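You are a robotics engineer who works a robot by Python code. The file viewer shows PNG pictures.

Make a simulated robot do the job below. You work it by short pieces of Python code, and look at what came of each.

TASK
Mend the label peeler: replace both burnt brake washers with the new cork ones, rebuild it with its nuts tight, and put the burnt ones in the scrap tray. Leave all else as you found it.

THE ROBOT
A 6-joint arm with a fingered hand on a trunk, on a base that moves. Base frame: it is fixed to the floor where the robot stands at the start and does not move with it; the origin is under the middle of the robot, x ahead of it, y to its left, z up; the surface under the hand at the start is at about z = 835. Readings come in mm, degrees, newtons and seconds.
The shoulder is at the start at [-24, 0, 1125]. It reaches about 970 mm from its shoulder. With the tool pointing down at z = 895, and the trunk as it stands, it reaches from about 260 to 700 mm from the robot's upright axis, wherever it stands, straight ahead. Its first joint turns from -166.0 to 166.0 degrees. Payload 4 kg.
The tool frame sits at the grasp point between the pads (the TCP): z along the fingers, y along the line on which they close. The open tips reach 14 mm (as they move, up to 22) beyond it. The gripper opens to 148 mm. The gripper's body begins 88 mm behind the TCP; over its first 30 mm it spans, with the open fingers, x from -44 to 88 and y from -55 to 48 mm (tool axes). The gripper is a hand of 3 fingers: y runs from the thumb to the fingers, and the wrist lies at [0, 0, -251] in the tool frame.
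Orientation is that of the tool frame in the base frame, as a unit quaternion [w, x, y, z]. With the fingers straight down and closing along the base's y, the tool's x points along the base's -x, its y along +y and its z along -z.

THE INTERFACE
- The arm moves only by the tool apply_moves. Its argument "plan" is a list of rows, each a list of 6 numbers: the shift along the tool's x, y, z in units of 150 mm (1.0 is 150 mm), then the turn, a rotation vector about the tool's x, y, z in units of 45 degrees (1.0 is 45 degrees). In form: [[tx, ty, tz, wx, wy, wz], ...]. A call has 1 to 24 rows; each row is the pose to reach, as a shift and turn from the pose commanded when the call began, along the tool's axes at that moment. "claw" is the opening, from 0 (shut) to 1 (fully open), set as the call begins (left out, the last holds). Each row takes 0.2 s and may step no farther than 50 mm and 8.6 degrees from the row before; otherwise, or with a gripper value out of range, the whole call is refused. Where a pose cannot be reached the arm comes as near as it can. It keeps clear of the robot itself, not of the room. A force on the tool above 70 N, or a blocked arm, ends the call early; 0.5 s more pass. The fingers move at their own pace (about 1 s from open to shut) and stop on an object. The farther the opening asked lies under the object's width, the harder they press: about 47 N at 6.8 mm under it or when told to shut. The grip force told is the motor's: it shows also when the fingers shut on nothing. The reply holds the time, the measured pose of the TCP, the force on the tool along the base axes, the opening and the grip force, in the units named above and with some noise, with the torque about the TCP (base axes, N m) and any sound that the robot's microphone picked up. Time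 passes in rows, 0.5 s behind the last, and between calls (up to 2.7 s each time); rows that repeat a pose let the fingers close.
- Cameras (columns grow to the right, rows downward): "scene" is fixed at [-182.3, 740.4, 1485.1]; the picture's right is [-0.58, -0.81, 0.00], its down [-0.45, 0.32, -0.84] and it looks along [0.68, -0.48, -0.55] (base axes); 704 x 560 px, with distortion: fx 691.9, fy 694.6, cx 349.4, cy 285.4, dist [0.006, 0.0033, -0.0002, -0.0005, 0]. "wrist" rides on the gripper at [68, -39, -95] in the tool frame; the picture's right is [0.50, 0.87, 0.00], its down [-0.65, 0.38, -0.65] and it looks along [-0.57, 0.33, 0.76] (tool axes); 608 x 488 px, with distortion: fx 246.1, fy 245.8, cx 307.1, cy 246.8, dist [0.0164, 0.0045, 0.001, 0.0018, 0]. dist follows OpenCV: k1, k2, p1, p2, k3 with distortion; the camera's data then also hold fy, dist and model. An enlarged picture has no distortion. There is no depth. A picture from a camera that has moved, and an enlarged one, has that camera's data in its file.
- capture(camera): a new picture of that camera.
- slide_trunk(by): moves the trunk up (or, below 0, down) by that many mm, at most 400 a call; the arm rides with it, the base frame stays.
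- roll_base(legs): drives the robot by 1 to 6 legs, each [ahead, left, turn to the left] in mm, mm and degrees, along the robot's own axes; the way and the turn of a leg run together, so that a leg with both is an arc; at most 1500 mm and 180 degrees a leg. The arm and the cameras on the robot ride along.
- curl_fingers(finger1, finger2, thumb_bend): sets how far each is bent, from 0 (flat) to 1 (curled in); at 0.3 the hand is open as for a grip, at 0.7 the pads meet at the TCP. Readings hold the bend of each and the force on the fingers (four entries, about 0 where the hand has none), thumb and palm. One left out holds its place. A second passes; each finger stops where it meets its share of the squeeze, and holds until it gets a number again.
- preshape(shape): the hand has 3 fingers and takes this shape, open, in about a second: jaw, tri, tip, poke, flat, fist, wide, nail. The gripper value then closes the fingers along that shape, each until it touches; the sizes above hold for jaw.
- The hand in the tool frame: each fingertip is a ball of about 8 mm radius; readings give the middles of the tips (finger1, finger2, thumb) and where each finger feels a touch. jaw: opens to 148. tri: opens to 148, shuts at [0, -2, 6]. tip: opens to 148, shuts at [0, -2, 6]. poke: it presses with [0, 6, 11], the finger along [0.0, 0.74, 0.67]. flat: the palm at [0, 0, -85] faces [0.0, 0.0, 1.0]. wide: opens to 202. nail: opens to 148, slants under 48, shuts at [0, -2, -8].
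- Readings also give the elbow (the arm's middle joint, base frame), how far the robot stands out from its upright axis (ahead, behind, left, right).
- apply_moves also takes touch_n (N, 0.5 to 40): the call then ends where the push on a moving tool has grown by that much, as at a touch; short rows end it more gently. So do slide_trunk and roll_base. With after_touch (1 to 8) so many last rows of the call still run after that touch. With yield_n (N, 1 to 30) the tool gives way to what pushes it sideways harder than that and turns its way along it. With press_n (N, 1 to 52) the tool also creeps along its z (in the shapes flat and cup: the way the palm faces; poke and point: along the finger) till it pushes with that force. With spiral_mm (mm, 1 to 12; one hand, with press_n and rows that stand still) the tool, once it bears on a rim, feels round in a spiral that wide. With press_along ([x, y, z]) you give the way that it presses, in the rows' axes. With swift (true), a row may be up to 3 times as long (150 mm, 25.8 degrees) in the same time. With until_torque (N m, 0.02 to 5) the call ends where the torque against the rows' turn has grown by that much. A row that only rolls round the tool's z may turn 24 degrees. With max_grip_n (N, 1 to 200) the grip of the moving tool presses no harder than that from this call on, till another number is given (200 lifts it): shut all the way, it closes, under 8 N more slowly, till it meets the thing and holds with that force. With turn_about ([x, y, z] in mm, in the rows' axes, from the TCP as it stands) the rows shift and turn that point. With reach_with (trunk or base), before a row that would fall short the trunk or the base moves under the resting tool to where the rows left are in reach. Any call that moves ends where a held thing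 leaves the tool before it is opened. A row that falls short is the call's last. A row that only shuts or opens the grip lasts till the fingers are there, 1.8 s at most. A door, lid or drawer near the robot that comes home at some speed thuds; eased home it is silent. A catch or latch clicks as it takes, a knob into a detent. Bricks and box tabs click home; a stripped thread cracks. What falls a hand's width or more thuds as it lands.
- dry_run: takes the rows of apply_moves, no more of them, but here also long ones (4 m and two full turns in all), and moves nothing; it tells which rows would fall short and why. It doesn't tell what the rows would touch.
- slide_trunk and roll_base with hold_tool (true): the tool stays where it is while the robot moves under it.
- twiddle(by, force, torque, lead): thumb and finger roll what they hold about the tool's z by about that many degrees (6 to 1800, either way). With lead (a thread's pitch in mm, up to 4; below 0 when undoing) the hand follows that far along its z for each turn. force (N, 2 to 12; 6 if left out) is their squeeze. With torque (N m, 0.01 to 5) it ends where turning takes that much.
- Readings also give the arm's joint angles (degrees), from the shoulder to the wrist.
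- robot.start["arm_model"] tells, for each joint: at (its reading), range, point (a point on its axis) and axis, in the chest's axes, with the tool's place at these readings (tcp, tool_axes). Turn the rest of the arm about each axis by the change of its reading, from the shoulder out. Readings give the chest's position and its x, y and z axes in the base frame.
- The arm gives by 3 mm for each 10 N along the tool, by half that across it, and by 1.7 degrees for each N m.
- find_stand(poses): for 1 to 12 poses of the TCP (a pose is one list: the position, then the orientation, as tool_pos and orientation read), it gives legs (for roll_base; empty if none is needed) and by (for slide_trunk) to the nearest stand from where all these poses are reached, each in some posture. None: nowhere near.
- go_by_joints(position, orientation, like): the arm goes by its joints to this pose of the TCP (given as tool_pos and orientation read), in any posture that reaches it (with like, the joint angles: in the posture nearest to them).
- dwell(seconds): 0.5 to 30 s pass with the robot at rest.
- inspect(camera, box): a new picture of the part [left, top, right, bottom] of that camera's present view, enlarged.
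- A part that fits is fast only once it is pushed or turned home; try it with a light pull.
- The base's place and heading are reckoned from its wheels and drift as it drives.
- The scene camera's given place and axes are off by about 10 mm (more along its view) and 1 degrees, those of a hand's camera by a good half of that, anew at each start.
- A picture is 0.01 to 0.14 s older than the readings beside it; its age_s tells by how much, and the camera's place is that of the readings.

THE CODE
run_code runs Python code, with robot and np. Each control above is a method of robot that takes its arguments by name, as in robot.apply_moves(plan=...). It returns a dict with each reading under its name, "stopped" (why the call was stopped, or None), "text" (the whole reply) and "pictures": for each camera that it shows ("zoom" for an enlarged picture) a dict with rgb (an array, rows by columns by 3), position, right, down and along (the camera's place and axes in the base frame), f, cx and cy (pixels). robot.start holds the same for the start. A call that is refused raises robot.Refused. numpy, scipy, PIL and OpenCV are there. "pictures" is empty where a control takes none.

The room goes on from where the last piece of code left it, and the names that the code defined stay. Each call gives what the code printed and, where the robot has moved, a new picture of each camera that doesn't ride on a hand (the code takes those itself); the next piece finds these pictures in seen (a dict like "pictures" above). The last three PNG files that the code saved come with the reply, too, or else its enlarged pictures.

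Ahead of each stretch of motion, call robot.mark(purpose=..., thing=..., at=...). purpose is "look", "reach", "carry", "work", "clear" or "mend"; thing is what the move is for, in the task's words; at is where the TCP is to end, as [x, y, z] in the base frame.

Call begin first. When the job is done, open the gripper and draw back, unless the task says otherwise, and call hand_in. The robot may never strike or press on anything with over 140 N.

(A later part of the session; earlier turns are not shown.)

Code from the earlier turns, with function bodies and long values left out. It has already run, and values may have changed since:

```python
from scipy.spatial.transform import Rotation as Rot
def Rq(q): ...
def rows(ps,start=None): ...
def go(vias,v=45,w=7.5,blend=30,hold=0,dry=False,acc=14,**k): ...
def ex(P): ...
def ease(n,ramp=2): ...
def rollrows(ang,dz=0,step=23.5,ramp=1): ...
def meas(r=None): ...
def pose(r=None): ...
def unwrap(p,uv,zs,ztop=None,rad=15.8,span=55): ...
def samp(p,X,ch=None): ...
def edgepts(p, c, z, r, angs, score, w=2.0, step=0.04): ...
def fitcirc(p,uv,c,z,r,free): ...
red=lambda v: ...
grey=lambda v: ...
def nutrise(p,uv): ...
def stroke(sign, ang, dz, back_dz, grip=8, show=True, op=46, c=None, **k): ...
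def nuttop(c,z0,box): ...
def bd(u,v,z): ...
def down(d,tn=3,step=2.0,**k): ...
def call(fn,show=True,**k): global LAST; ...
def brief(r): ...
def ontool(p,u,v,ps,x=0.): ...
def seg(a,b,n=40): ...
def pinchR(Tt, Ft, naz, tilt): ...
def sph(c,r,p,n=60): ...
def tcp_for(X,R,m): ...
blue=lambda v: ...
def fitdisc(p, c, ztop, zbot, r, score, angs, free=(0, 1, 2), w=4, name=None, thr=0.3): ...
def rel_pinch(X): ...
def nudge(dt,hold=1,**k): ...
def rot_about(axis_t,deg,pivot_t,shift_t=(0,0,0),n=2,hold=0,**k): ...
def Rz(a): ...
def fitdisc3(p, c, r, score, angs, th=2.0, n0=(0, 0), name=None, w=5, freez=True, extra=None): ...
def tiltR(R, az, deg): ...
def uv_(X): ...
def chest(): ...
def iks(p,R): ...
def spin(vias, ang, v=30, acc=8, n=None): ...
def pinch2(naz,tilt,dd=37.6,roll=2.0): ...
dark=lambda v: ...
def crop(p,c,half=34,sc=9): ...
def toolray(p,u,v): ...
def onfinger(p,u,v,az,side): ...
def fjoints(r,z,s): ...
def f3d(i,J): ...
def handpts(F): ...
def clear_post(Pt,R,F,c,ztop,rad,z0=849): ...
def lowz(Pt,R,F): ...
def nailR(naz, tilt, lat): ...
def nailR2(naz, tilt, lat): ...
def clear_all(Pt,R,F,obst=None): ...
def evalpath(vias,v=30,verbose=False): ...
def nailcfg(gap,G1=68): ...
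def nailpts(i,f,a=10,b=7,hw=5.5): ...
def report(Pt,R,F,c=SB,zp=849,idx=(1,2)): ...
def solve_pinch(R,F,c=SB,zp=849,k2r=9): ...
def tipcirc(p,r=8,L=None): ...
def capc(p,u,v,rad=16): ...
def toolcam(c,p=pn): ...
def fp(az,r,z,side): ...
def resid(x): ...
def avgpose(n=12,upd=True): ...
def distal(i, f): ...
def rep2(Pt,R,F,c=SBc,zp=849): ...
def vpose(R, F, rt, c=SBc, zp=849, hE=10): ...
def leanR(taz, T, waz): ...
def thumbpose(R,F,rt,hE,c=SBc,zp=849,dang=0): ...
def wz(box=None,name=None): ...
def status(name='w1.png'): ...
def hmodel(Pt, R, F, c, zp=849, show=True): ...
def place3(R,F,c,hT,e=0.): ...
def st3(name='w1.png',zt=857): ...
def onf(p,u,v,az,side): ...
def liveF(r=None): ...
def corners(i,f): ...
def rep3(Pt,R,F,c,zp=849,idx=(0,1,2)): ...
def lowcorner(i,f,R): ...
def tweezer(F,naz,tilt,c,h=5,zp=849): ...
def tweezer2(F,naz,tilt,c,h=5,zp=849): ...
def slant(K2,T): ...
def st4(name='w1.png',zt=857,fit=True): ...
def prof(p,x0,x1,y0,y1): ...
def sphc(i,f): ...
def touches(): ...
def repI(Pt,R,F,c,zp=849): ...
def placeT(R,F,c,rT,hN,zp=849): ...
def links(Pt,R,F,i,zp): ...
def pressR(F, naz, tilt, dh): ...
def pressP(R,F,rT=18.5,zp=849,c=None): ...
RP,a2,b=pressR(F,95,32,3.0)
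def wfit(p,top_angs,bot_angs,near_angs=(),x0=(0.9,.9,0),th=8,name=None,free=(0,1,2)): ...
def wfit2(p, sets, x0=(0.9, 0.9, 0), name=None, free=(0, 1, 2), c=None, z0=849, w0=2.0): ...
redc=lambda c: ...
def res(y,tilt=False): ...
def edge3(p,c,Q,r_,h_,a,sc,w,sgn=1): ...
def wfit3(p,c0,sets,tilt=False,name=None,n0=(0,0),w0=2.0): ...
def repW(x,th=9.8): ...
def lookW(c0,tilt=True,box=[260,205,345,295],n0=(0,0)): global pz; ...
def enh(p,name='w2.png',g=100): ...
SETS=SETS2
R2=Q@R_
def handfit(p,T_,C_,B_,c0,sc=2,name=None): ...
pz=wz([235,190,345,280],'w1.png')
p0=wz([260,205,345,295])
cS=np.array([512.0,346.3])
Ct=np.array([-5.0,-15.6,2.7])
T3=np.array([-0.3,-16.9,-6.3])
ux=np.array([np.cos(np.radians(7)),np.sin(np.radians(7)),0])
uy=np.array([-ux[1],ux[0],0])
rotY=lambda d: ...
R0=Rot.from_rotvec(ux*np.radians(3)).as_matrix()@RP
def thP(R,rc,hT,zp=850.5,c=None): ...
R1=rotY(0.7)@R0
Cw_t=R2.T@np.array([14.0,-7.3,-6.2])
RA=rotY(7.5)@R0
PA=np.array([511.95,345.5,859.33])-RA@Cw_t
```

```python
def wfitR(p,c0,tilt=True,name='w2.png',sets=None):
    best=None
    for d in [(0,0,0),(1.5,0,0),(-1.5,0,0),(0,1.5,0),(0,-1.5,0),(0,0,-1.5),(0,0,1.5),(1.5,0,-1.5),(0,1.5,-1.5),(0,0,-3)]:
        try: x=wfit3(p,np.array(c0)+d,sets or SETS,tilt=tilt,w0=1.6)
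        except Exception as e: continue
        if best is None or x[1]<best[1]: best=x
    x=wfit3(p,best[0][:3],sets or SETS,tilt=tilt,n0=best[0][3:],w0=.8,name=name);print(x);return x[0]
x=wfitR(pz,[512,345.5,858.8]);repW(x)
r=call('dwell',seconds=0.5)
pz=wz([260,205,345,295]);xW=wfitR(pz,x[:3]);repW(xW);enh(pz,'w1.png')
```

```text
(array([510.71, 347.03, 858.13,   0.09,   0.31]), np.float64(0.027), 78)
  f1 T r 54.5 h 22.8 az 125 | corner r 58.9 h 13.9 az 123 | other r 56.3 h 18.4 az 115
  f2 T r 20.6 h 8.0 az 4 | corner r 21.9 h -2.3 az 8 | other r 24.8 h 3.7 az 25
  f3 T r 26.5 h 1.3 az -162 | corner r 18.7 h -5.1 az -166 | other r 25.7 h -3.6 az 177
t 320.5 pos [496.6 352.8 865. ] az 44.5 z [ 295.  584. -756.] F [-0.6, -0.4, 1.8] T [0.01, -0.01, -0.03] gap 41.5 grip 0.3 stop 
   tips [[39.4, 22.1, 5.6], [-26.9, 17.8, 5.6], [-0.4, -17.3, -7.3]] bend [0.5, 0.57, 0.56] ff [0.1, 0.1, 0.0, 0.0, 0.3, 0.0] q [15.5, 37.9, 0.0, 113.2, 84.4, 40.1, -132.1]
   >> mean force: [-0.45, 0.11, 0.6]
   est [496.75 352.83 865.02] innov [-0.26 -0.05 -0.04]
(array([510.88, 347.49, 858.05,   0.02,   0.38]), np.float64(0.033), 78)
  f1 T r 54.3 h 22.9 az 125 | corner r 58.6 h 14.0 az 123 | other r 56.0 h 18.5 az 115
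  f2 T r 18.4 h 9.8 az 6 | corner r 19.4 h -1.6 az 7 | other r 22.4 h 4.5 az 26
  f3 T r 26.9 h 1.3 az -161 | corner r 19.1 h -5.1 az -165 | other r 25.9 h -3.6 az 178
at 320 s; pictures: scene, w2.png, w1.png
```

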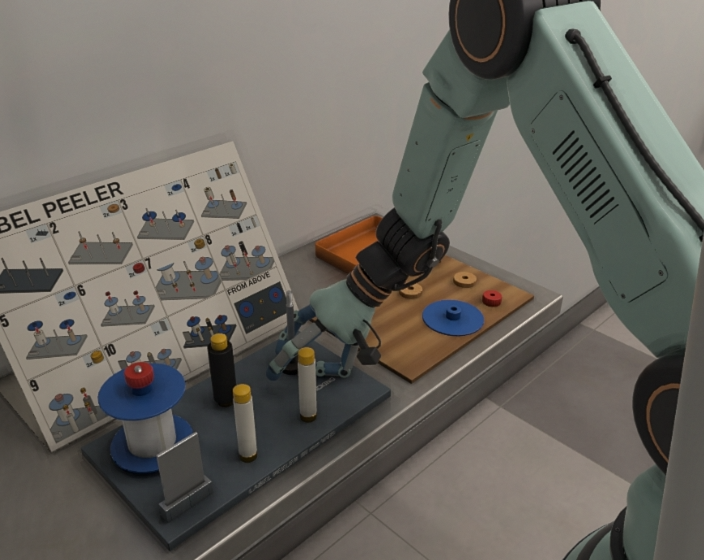

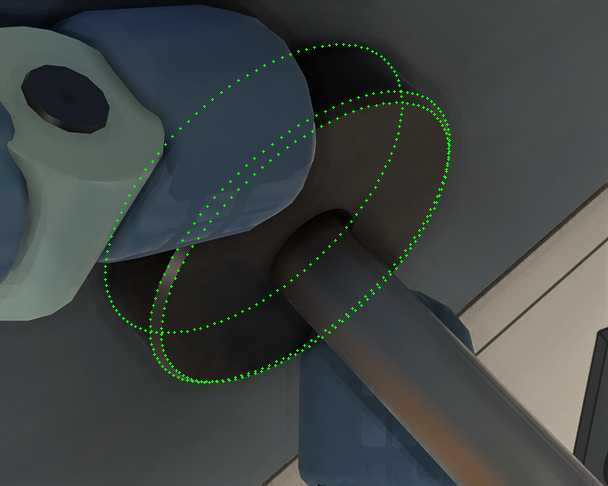

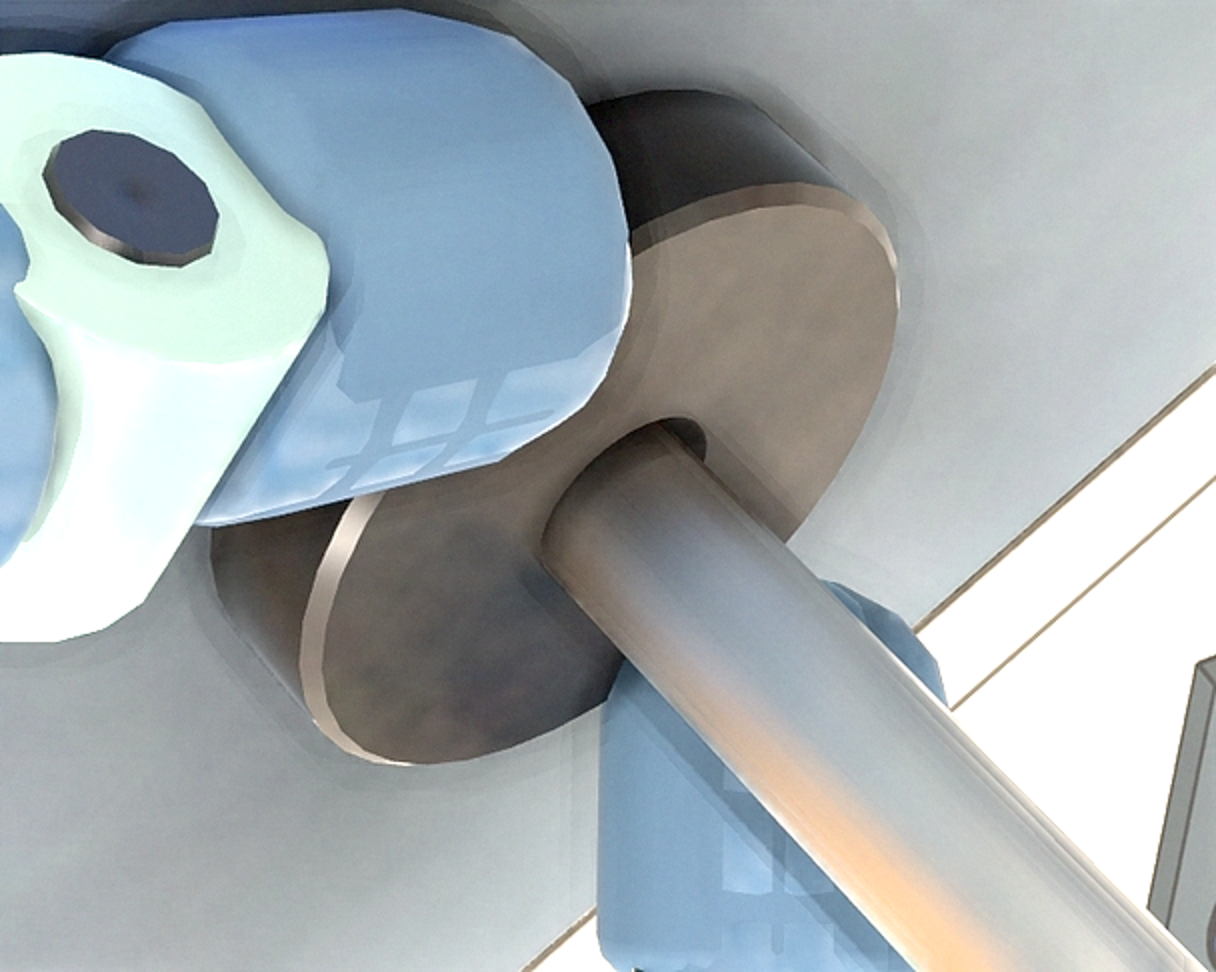

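```python
P_,R_=pose();piv=P_+R_@np.array([-5.0,-16,2.0]);Q=rotY(-3)
P3=piv+Q@(P_-piv)+uy*0.5+[0,0,-0.3];R3=Q@R_
r=call('apply_moves',plan=rows([(P3,R3)]*3))
pz=wz([260,205,345,295]);xW=wfitR(pz,xW[:3]);repW(xW);enh(pz,'w1.png')
```

```text
t 321.5 pos [499.7 352.3 867.4] az 42.9 z [ 265.  581. -770.] F [-0.8, -1.6, 6.9] T [-0.03, -0.19, -0.01] gap 42.2 grip 4.3 stop 
   tips [[39.4, 22.1, 5.6], [-26.5, 14.5, 6.3], [-0.4, -17.3, -7.3]] bend [0.5, 0.58, 0.56] ff [0.1, 6.5, 0.0, 0.0, 2.1, 0.0] q [15.2, 37.9, 0.0, 111.5, 79.5, 40.1, -125.4]
   >> mean force: [-0.76, -1.4, 4.22]
   >> touch: [-, [-26.8, 11.9, 11.2], [-5.4, -16.2, 1.8]]
   est [497.33 353.4  864.41] innov [ 2.37 -1.1   2.99]
(array([511.96, 348.06, 857.32,  -1.21,   1.48]), np.float64(0.084), 78)
  f1 T r 54.0 h 24.0 az 125 | corner r 58.6 h 15.2 az 124 | other r 55.8 h 19.5 az 116
  f2 T r 15.7 h 6.1 az 3 | corner r 16.9 h -3.6 az 12 | other r 20.6 h 2.5 az 31
  f3 T r 27.7 h 1.4 az -162 | corner r 20.0 h -5.2 az -166 | other r 26.9 h -3.3 az 178
  touch f2 r 16.0 h 0.7 az 8 from tip [-0.03  1.24 -5.42]
  touch f3 r 20.1 h -5.7 az -164 from tip [ 6.82  2.85 -7.37]
at 321 s; pictures: scene, w2.png, w1.png
```

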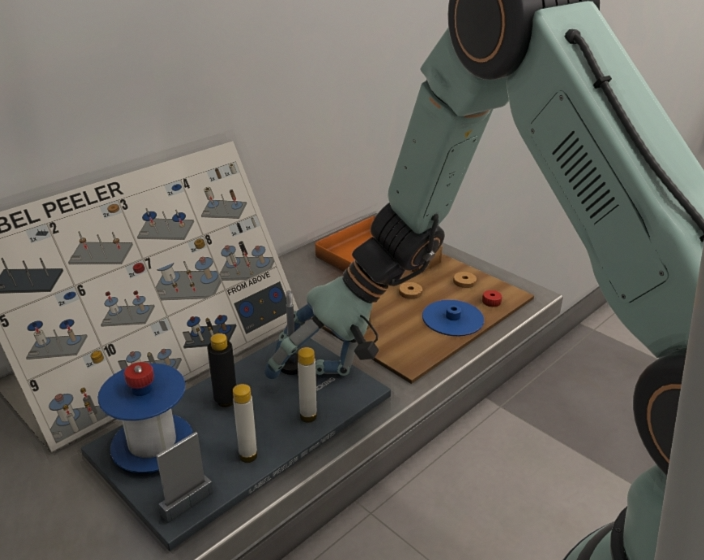

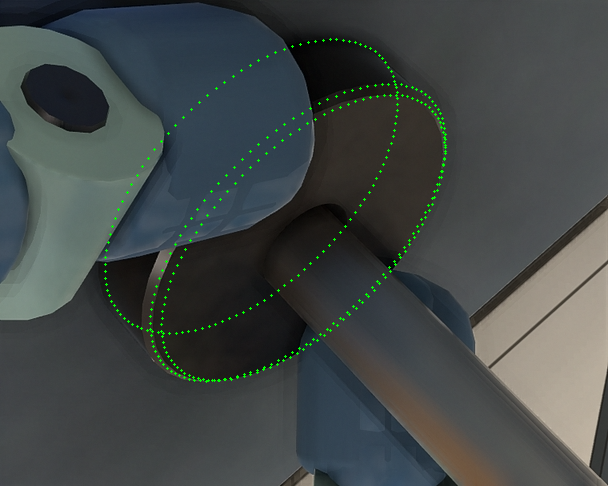

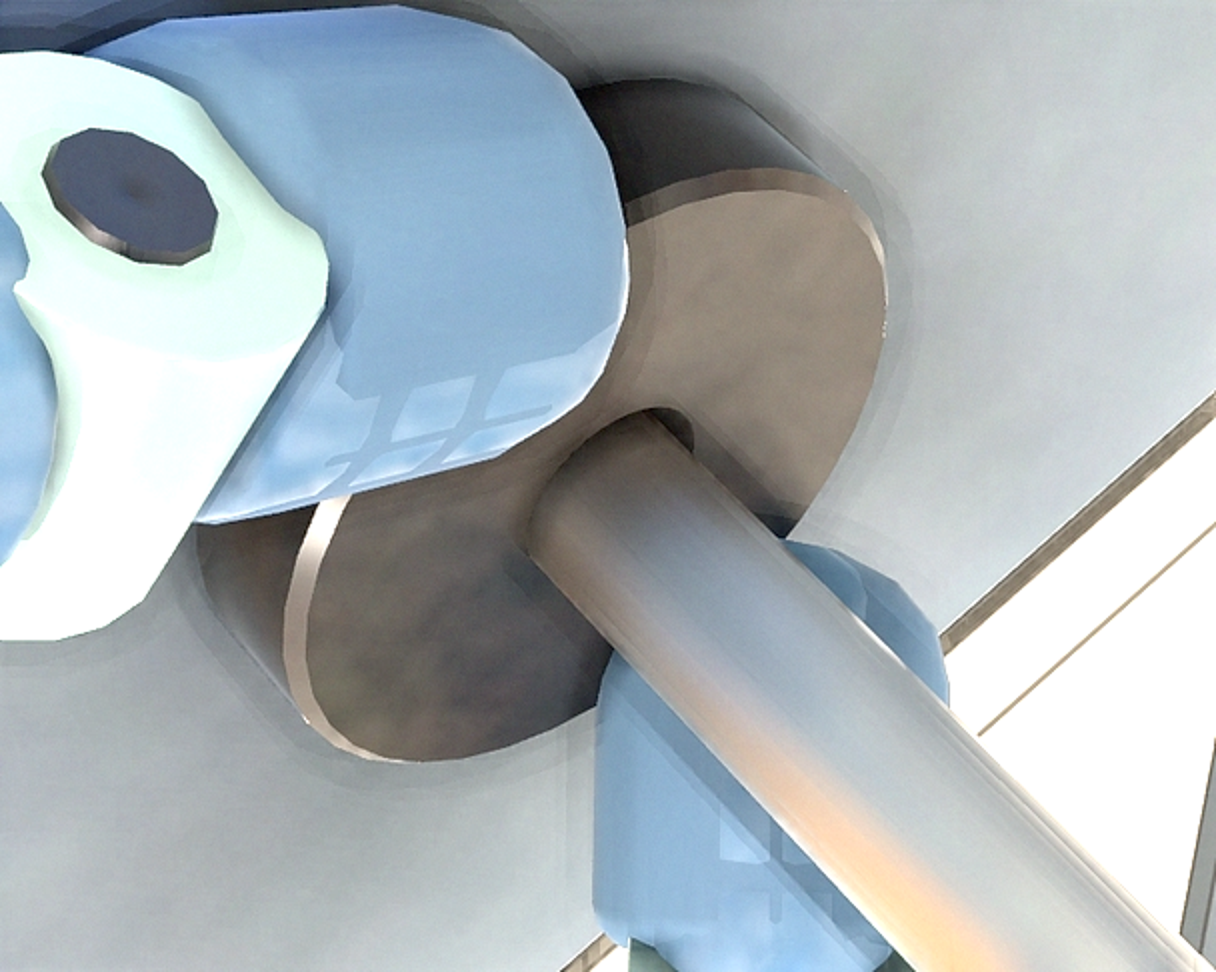

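```python
robot.mark(purpose='carry',thing='burnt brake washer from the backing spindle',at=[497,353,890])
P_,R_=pose()
r=call('apply_moves',plan=rows([(P_+[-0.3,-0.6,3],R_),(P_+[-0.4,-0.7,13],R_),(P_+[-0.4,-0.7,25],R_)]))
pz=wz([260,205,345,295]);enh(pz,'w1.png')
xW=wfitR(pz,[511,347,881.5]);repW(xW)
```

```text
t 322.7 pos [497.9 352.1 884.4] az 42.9 z [ 260.  580. -772.] F [0.1, -0.5, 0.1] T [-0.02, 0.0, 0.02] gap 41.4 grip 0.0 stop stopped in row 3: the held thing left the tool; the commanded pose is now the measured one
   tips [[39.4, 22.1, 5.6], [-24.8, 15.2, 5.8], [0.2, -16.1, -7.3]] bend [0.5, 0.58, 0.57] ff [0.0, 0.0, 0.0, 0.1, 0.1, 0.0] q [15.3, 35.6, 0.0, 111.8, 76.7, 40.7, -122.0]
   est [497.9 352.1 884.4] innov None
(array([508.72, 346.45, 883.68,   0.69,   2.5 ]), np.float64(0.2), 78)
  f1 T r 52.8 h 15.8 az 121 | corner r 57.2 h 6.8 az 120 | other r 55.0 h 11.2 az 111
  f2 T r 18.7 h 1.3 az 7 | corner r 19.8 h -9.3 az 10 | other r 23.2 h -3.4 az 28
  f3 T r 23.3 h -4.2 az -162 | corner r 15.2 h -10.8 az -164 | other r 22.1 h -9.3 az 176
at 323 s; pictures: scene, w1.png, w2.png
```

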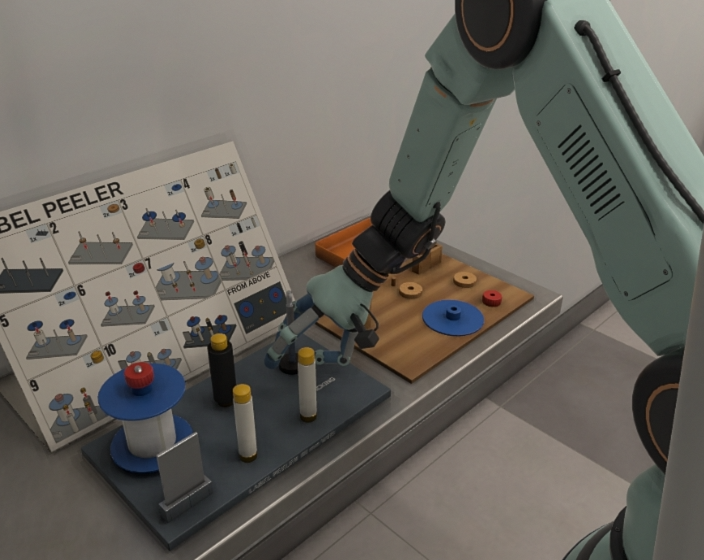

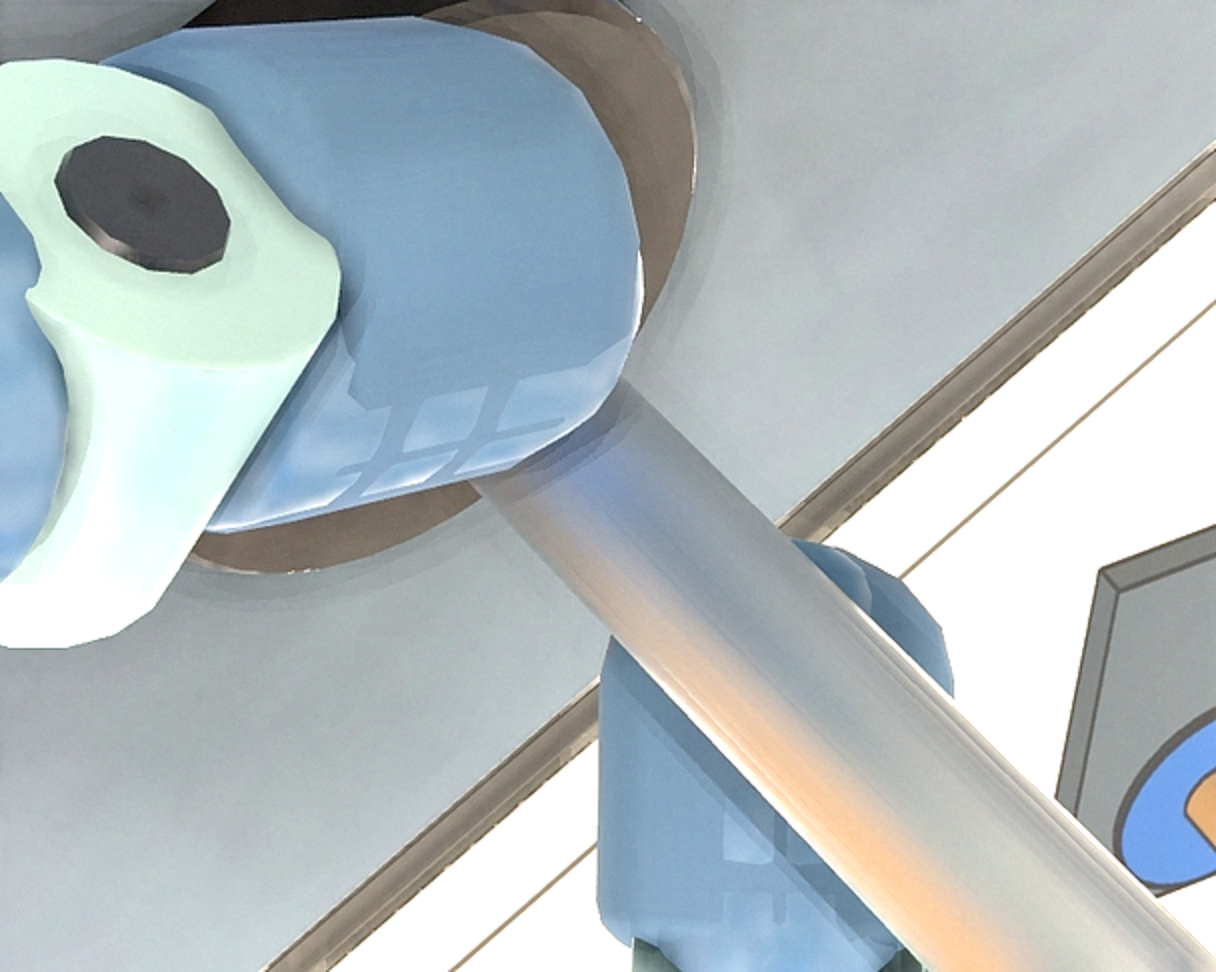

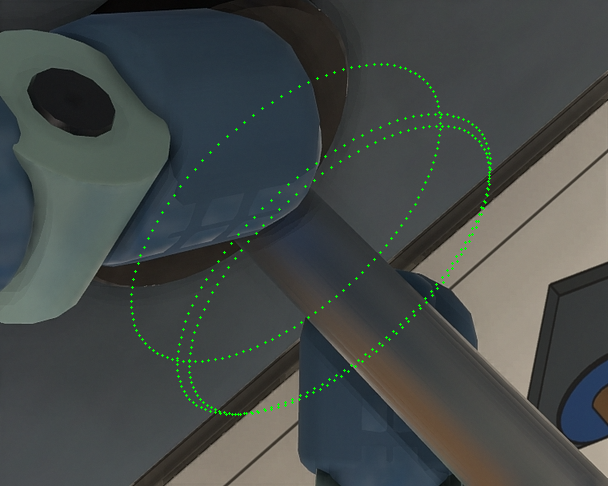

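```python
robot.mark(purpose='mend',thing='burnt brake washer on the backing spindle',at=[498,353,864])
r=call('curl_fingers',finger1=0.5,finger2=0.545)
Cs=np.array([511.2,346.9,858.1]);REL=np.array([14.1,-6.9,-5.8]);PA=Cs-REL
r=go([(PA-ux*2+[0,0,9],R2),(PA-ux*2,R2)],v=12,w=4,blend=4,acc=6,hold=1)
pz=wz([260,205,345,295]);xW=wfitR(pz,Cs);repW(xW);print('rel',xW[:3]-pose()[0]);enh(pz,'w1.png')
```

```text
t 323.7 pos [497.7 352.1 884.1] az 43.0 z [ 260.  582. -771.] F [-0.6, -0.5, 0.0] T [0.01, 0.01, 0.01] gap 41.4 grip 0.1 stop 
   tips [[39.4, 22.1, 5.6], [-33.4, 19.1, 5.7], [0.2, -16.1, -7.3]] bend [0.5, 0.54, 0.57] ff [0.0, 0.0, 0.0, 0.1, 0.0, 0.0] q [15.3, 35.6, 0.0, 111.8, 76.8, 40.6, -122.1]
   >> mean force: [-0.04, 0.07, 0.16]
   est [497.82 352.1  884.28] innov [-0.2  0.  -0.3]
t 324.8 pos [496.8 353.  863.3] az 45.2 z [ 283.  548. -787.] F [0.3, 0.1, 0.8] T [-0.01, -0.02, 0.02] gap 41.2 grip 0.2 stop 
   tips [[39.4, 22.1, 5.6], [-33.4, 19.1, 5.7], [0.2, -16.1, -7.3]] bend [0.5, 0.54, 0.57] ff [0.0, 0.0, 0.0, 0.1, 0.0, 0.0] q [14.2, 37.0, 0.0, 113.3, 82.3, 37.1, -129.0]
   est [496.29 353.17 863.48] innov [ 1.69 -0.56 -0.6 ]
(array([511.81, 345.81, 858.37,   0.09,   0.31]), np.float64(0.035), 78)
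  f1 T r 57.1 h 19.4 az 124 | corner r 61.2 h 10.2 az 123 | other r 58.7 h 14.5 az 115
  f2 T r 22.7 h 7.3 az 2 | corner r 23.8 h -2.9 az 6 | other r 26.6 h 2.8 az 22
  f3 T r 27.4 h 1.1 az -168 | corner r 19.6 h -5.6 az -172 | other r 27.0 h -4.3 az 173
rel [15.51 -7.36 -5.11]
at 325 s; pictures: scene, w2.png, w1.png
```

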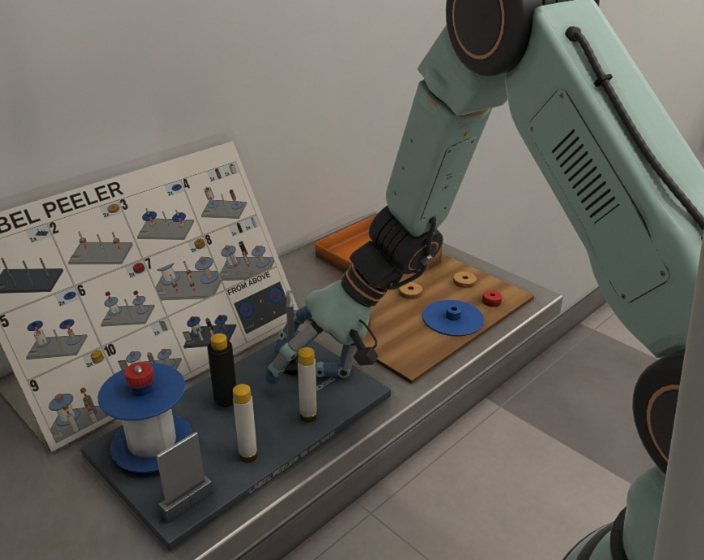

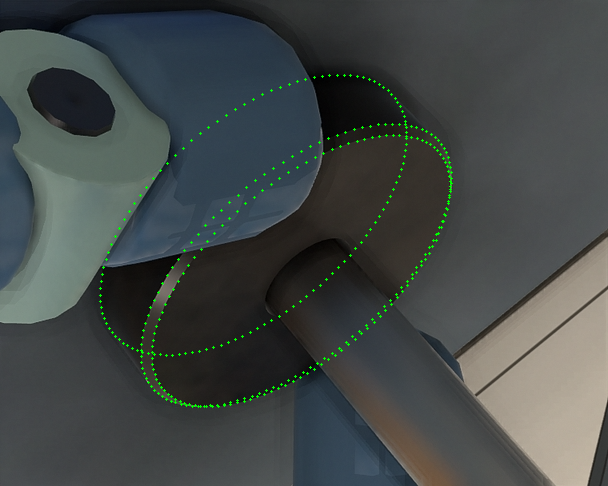

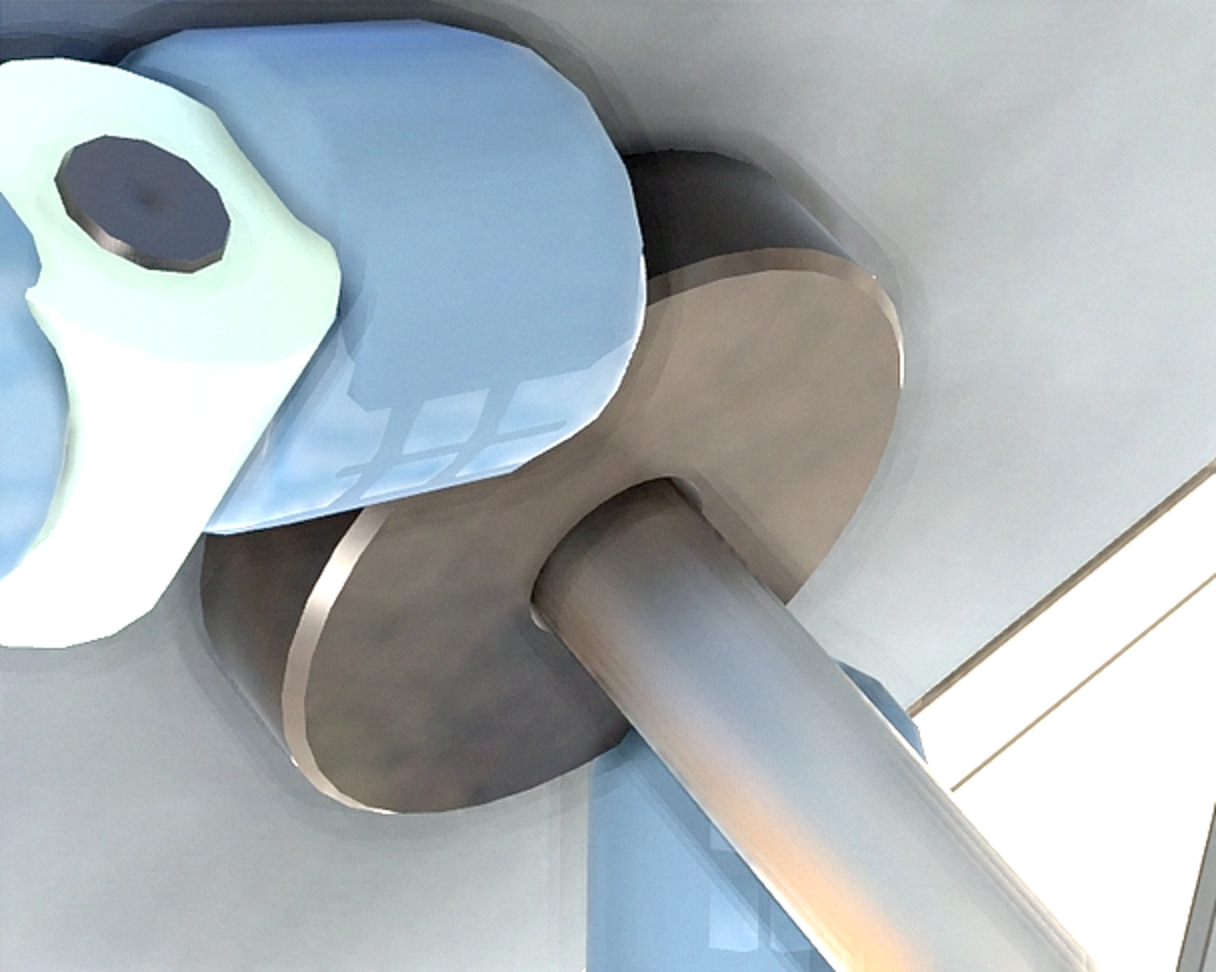

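```python
P_,R_=pose();piv=P_+R_@np.array([-5.0,-16,2.0]);Q=rotY(-0.8)
P3=piv+Q@(P_-piv)+ux*1.2-uy*0.4;R3=Q@R_
r=call('apply_moves',plan=rows([(P3,R3)]))
r=call('curl_fingers',finger1=0.5,finger2=0.585)
pz=wz([260,205,345,295]);xW=wfitR(pz,xW[:3]);repW(xW);print('rel',xW[:3]-pose()[0]);enh(pz,'w1.png')
```

```text
t 325.6 pos [497.5 354.4 863.4] az 45.0 z [ 270.  542. -796.] F [-1.0, -0.5, 0.7] T [-0.02, 0.01, 0.0] gap 41.2 grip 0.1 stop 
   tips [[39.4, 22.1, 5.6], [-32.8, 19.0, 5.6], [0.2, -16.1, -7.3]] bend [0.5, 0.54, 0.57] ff [0.0, 0.2, 0.0, 0.0, 0.1, 0.0] q [14.0, 37.1, 0.0, 112.6, 80.2, 36.8, -126.3]
   est [497.56 353.96 863.4 ] innov [-0.2   1.46  0.  ]
t 326.7 pos [497.3 352.8 863.7] az 45.0 z [ 272.  542. -795.] F [1.4, -0.4, 2.3] T [0.0, -0.1, 0.01] gap 41.5 grip 2.5 stop 
   tips [[39.4, 22.1, 5.6], [-29.1, 18.4, 6.0], [0.8, -16.9, -7.4]] bend [0.5, 0.56, 0.56] ff [0.1, 3.7, 0.1, 0.0, 2.0, 0.1] q [14.0, 37.0, 0.0, 112.6, 80.2, 36.8, -126.4]
   >> mean force: [0.37, -0.51, 1.01]
   >> touch: [-, [-27.4, 13.5, 8.7], [-4.6, -15.2, 0.2]]
   est [497.46 353.5  863.52] innov [-0.26 -1.16  0.3 ]
(array([511.43, 346.25, 857.94,   0.01,   0.37]), np.float64(0.034), 78)
  f1 T r 56.1 h 20.0 az 123 | corner r 60.3 h 10.8 az 122 | other r 58.0 h 15.0 az 113
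  f2 T r 20.9 h 7.2 az 9 | corner r 21.6 h -3.9 az 9 | other r 25.0 h 1.8 az 27
  f3 T r 27.0 h 1.5 az -167 | corner r 18.8 h -5.5 az -169 | other r 26.0 h -4.0 az 175
  touch f2 r 17.5 h 2.4 az 9 from tip [-3.39 -0.3  -4.76]
  touch f3 r 19.5 h -4.3 az -168 from tip [ 7.21  1.77 -5.88]
rel [13.98 -7.25 -5.58]
at 327 s; pictures: scene, w2.png, w1.png
```

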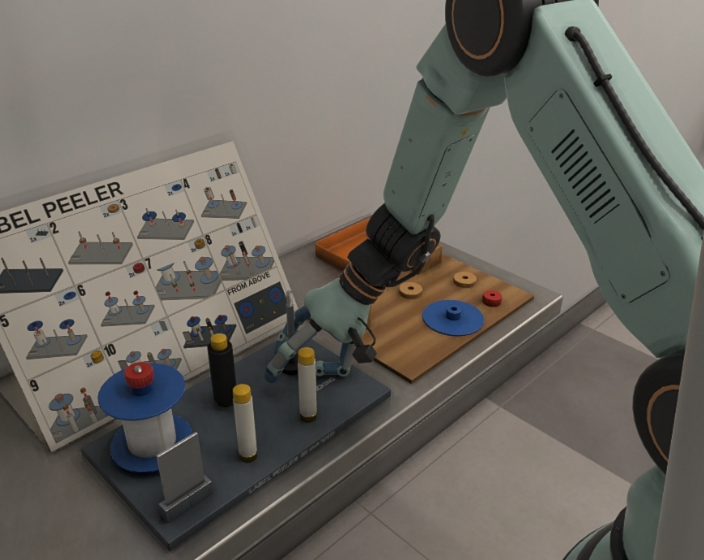

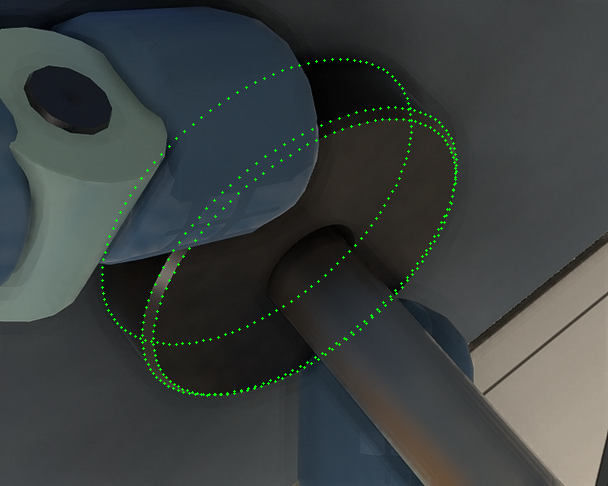

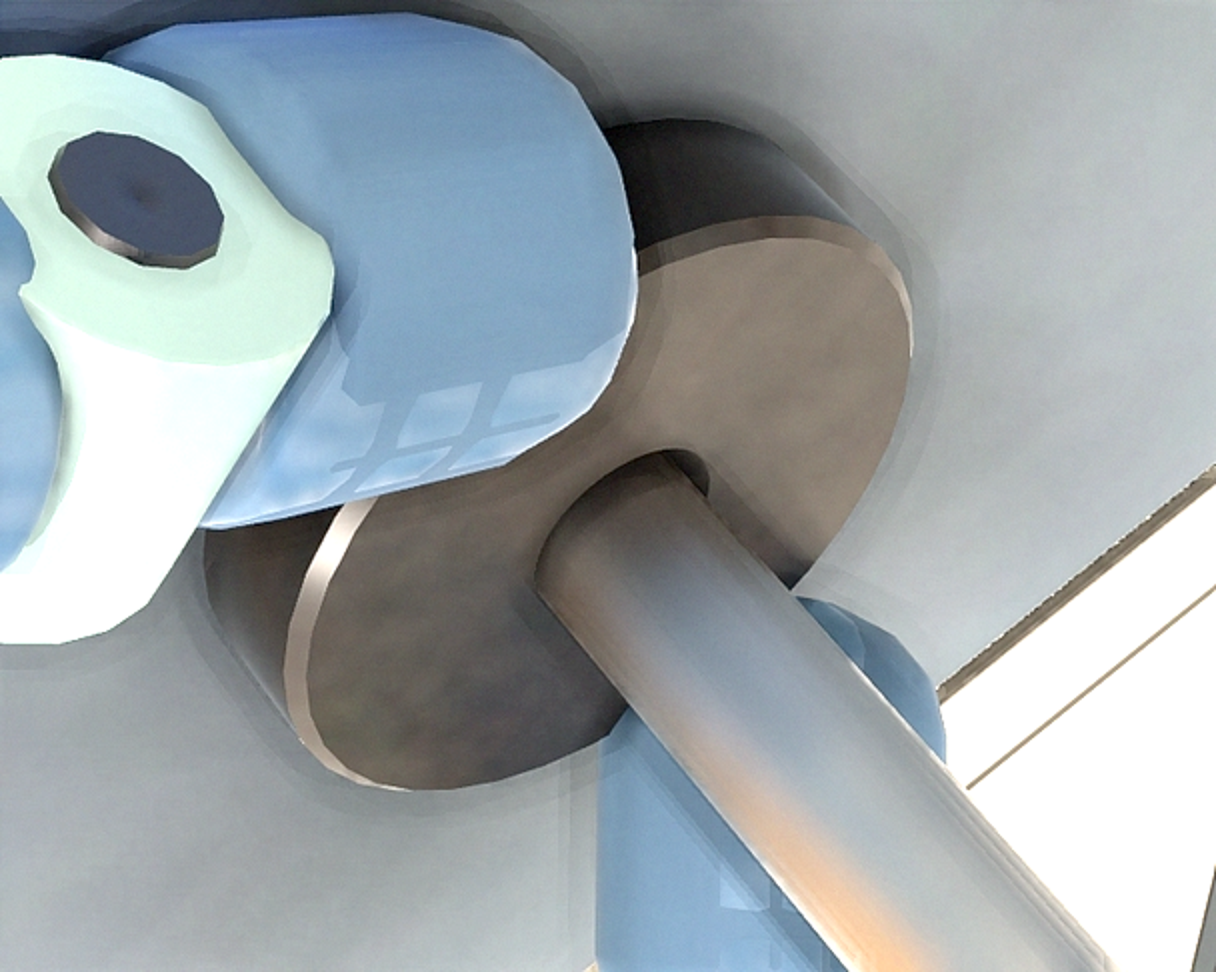

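```python
for i in range(3):
    r=call('dwell',show=False,seconds=0.5)
    print(r['clock'],'F',r['contact_force'],r['mean force'],'ff',r['finger forces'],'tips',r['fingertips'][1:],'touch',r.get('touch'))
pz=wz([260,205,345,295]);xW=wfitR(pz,xW[:3]);repW(xW);print('rel',xW[:3]-pose()[0]);enh(pz,'w1.png')
```

```text
327.2 F [2.5, -0.6, 2.2] [1.6, -0.73, 2.27] ff [0.0, 4.0, 0.0, 0.0, 2.2, 0.0] tips [[-29.0, 17.8, 6.4], [0.8, -16.9, -7.4]] touch [None, [-27.8, 11.9, 8.7], [-5.0, -15.0, -0.1]]
327.7 F [2.1, -0.4, 1.9] [1.7, -0.19, 2.44] ff [0.0, 4.0, 0.0, 0.0, 2.2, 0.1] tips [[-29.0, 17.8, 6.4], [0.8, -16.9, -7.4]] touch [None, [-28.0, 11.4, 9.7], [-3.9, -14.2, 0.6]]
328.2 F [1.2, 0.8, 1.9] [2.01, 0.15, 2.52] ff [0.0, 4.0, 0.0, 0.0, 2.2, 0.0] tips [[-29.0, 17.8, 6.4], [0.8, -16.9, -7.4]] touch [None, [-28.3, 11.9, 9.0], [-4.4, -15.6, 0.4]]
(array([511.37, 345.77, 857.9 ,   0.03,   0.32]), np.float64(0.03), 78)
  f1 T r 56.1 h 20.2 az 123 | corner r 60.3 h 11.0 az 122 | other r 58.0 h 15.2 az 113
  f2 T r 20.6 h 6.8 az 9 | corner r 21.4 h -4.0 az 10 | other r 24.9 h 1.6 az 27
  f3 T r 26.9 h 1.8 az -167 | corner r 18.8 h -5.2 az -169 | other r 26.0 h -3.8 az 175
  touch f2 r 17.3 h 1.3 az 5 from tip [-3.22 -1.54 -5.42]
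  touch f3 r 19.8 h -4.5 az -168 from tip [ 6.88  1.77 -6.25]
rel [13.95 -7.28 -5.79]
at 328 s; pictures: scene, w2.png, w1.png
```

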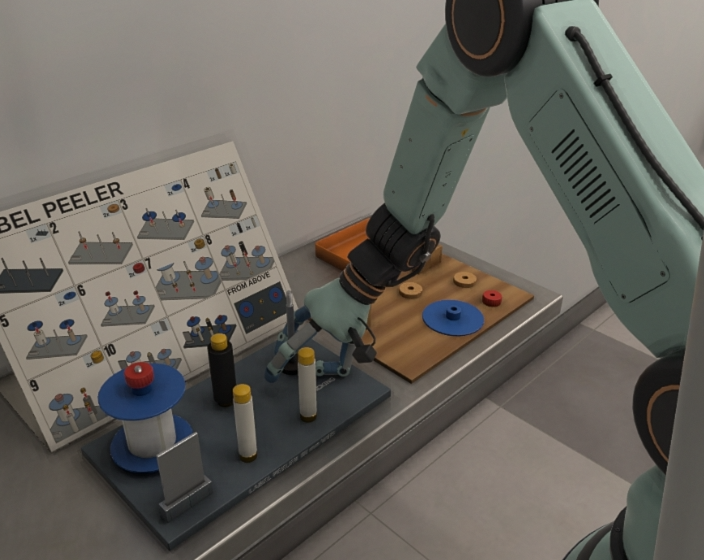

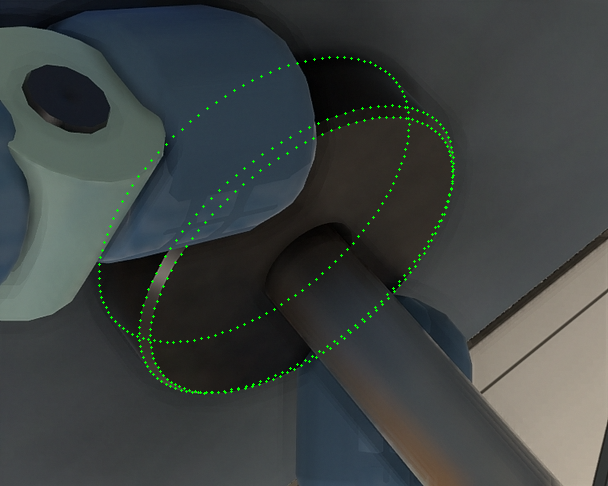

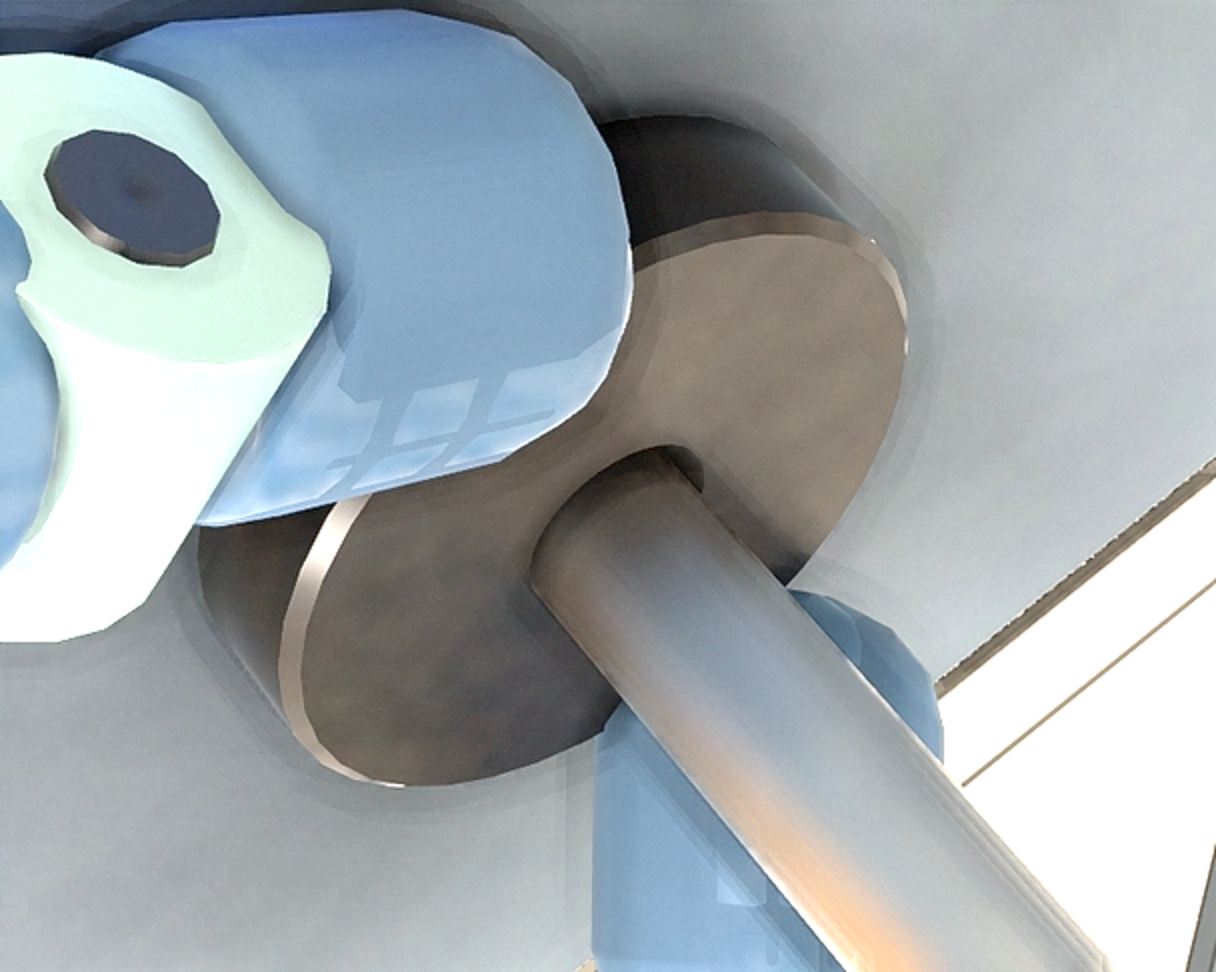

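```python
r=call('curl_fingers',finger1=0.5,finger2=0.525)
P_,R_=pose();piv=P_+R_@np.array([-4.6,-15.2,0.5]);Q=rotY(-3.7)
P3=piv+Q@(P_-piv)+ux*0.4-uy*0.2;R3=Q@R_
r=call('apply_moves',plan=rows([(P3,R3)]*2))
pz=wz([260,205,345,295]);xW=wfitR(pz,xW[:3]);repW(xW);print('rel',xW[:3]-pose()[0])
```

```text
t 329.1 pos [497.7 353.6 864. ] az 45.0 z [ 270.  542. -796.] F [-0.2, -0.2, -0.2] T [-0.02, 0.0, 0.02] gap 41.7 grip 0.1 stop 
   tips [[39.4, 22.1, 5.6], [-35.6, 21.3, 6.7], [0.8, -16.9, -7.4]] bend [0.5, 0.52, 0.56] ff [0.0, 0.0, 0.0, 0.0, 0.4, 0.0] q [14.0, 37.1, 0.0, 112.6, 80.1, 36.8, -126.3]
   >> mean force: [0.54, -0.05, 1.23]
   >> touch: [-, -, [-4.4, -22.7, -2.5]]
   est [497.53 353.27 863.82] innov [0.28 0.55 0.3 ]
t 329.7 pos [498.5 354.4 862.4] az 43.5 z [ 217.  533. -818.] F [-0.1, 0.7, 1.7] T [0.02, 0.04, 0.0] gap 41.8 grip 0.9 stop 
   tips [[39.4, 22.1, 5.6], [-35.6, 21.3, 6.7], [0.8, -16.9, -7.4]] bend [0.5, 0.52, 0.56] ff [0.0, 0.0, 0.1, 0.0, 1.0, 0.0] q [13.6, 37.6, 0.0, 109.8, 71.9, 37.3, -116.3]
   >> touch: [-, -, [-5.0, -22.8, -2.1]]
   est [498.52 354.04 862.7 ] innov [-0.08  1.2  -0.99]
(array([512.55, 346.92, 857.7 ,  -0.18,   0.95]), np.float64(0.038), 78)
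  f1 T r 55.7 h 19.9 az 122 | corner r 60.1 h 10.8 az 121 | other r 57.7 h 14.5 az 113
  f2 T r 27.5 h 4.4 az 2 | corner r 27.7 h -6.3 az 4 | other r 30.5 h -0.7 az 18
  f3 T r 27.3 h 1.6 az -167 | corner r 19.5 h -5.8 az -169 | other r 26.6 h -4.0 az 175
  touch f3 r 26.5 h -7.1 az -157 from tip [ 1.98 -4.15 -8.68]
rel [14.03 -7.12 -5.  ]
at 330 s; pictures: scene, w2.png
```

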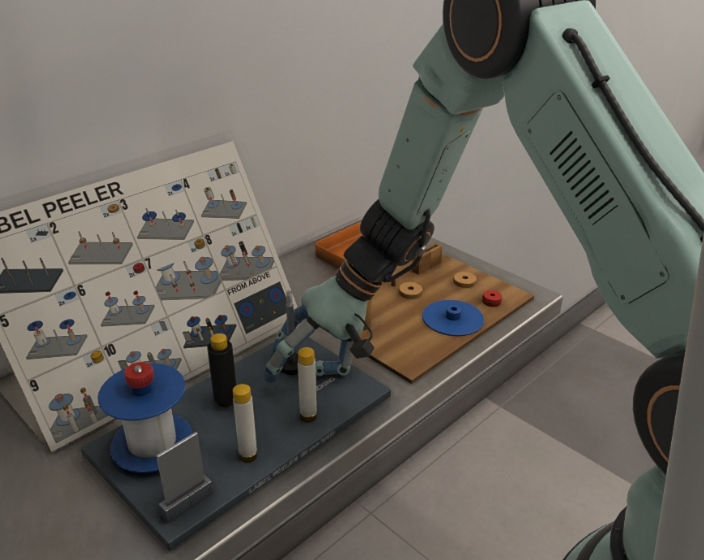

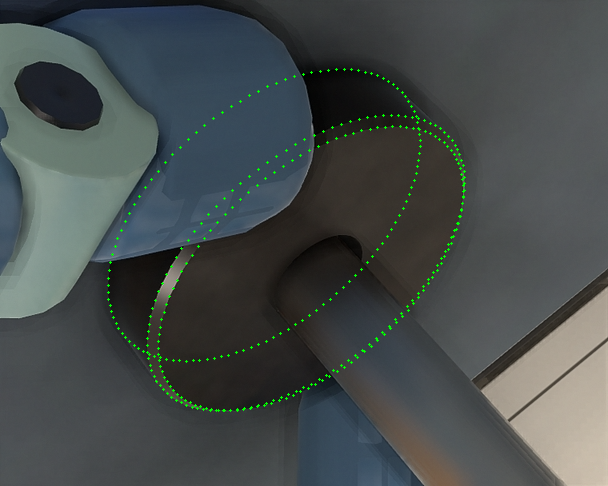

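```python
r=call('curl_fingers',finger1=0.5,finger2=0.565)
pz=wz([260,205,345,295]);xW=wfitR(pz,xW[:3]);repW(xW);print('rel',xW[:3]-pose()[0]);enh(pz,'w1.png')
```

```text
t 330.6 pos [498.6 354.2 862.9] az 43.5 z [ 217.  533. -818.] F [0.7, -0.1, 1.5] T [0.0, -0.04, -0.02] gap 42.1 grip 0.3 stop 
   tips [[39.4, 22.1, 5.6], [-30.9, 19.5, 5.6], [0.8, -16.9, -7.4]] bend [0.5, 0.55, 0.56] ff [0.1, 0.1, 0.1, 0.0, 0.7, 0.0] q [13.6, 37.5, 0.0, 109.8, 72.0, 37.2, -116.3]
   >> mean force: [0.34, 0.14, 1.22]
   >> touch: [-, -, [-4.9, -24.3, -2.1]]
   est [498.55 354.1  862.78] innov [0.08 0.16 0.2 ]
(array([511.19, 347.06, 858.51,   0.22,   0.33]), np.float64(0.04), 78)
  f1 T r 54.9 h 19.2 az 121 | corner r 59.3 h 10.0 az 120 | other r 57.2 h 13.6 az 112
  f2 T r 24.1 h 4.2 az 5 | corner r 24.0 h -6.9 az 6 | other r 27.3 h -1.5 az 22
  f3 T r 25.9 h 1.2 az -166 | corner r 18.2 h -6.3 az -168 | other r 25.2 h -4.5 az 175
  touch f3 r 26.6 h -8.2 az -155 from tip [ 0.98 -4.97 -9.47]
rel [12.64 -7.05 -4.26]
at 331 s; pictures: scene, w2.png, w1.png
```

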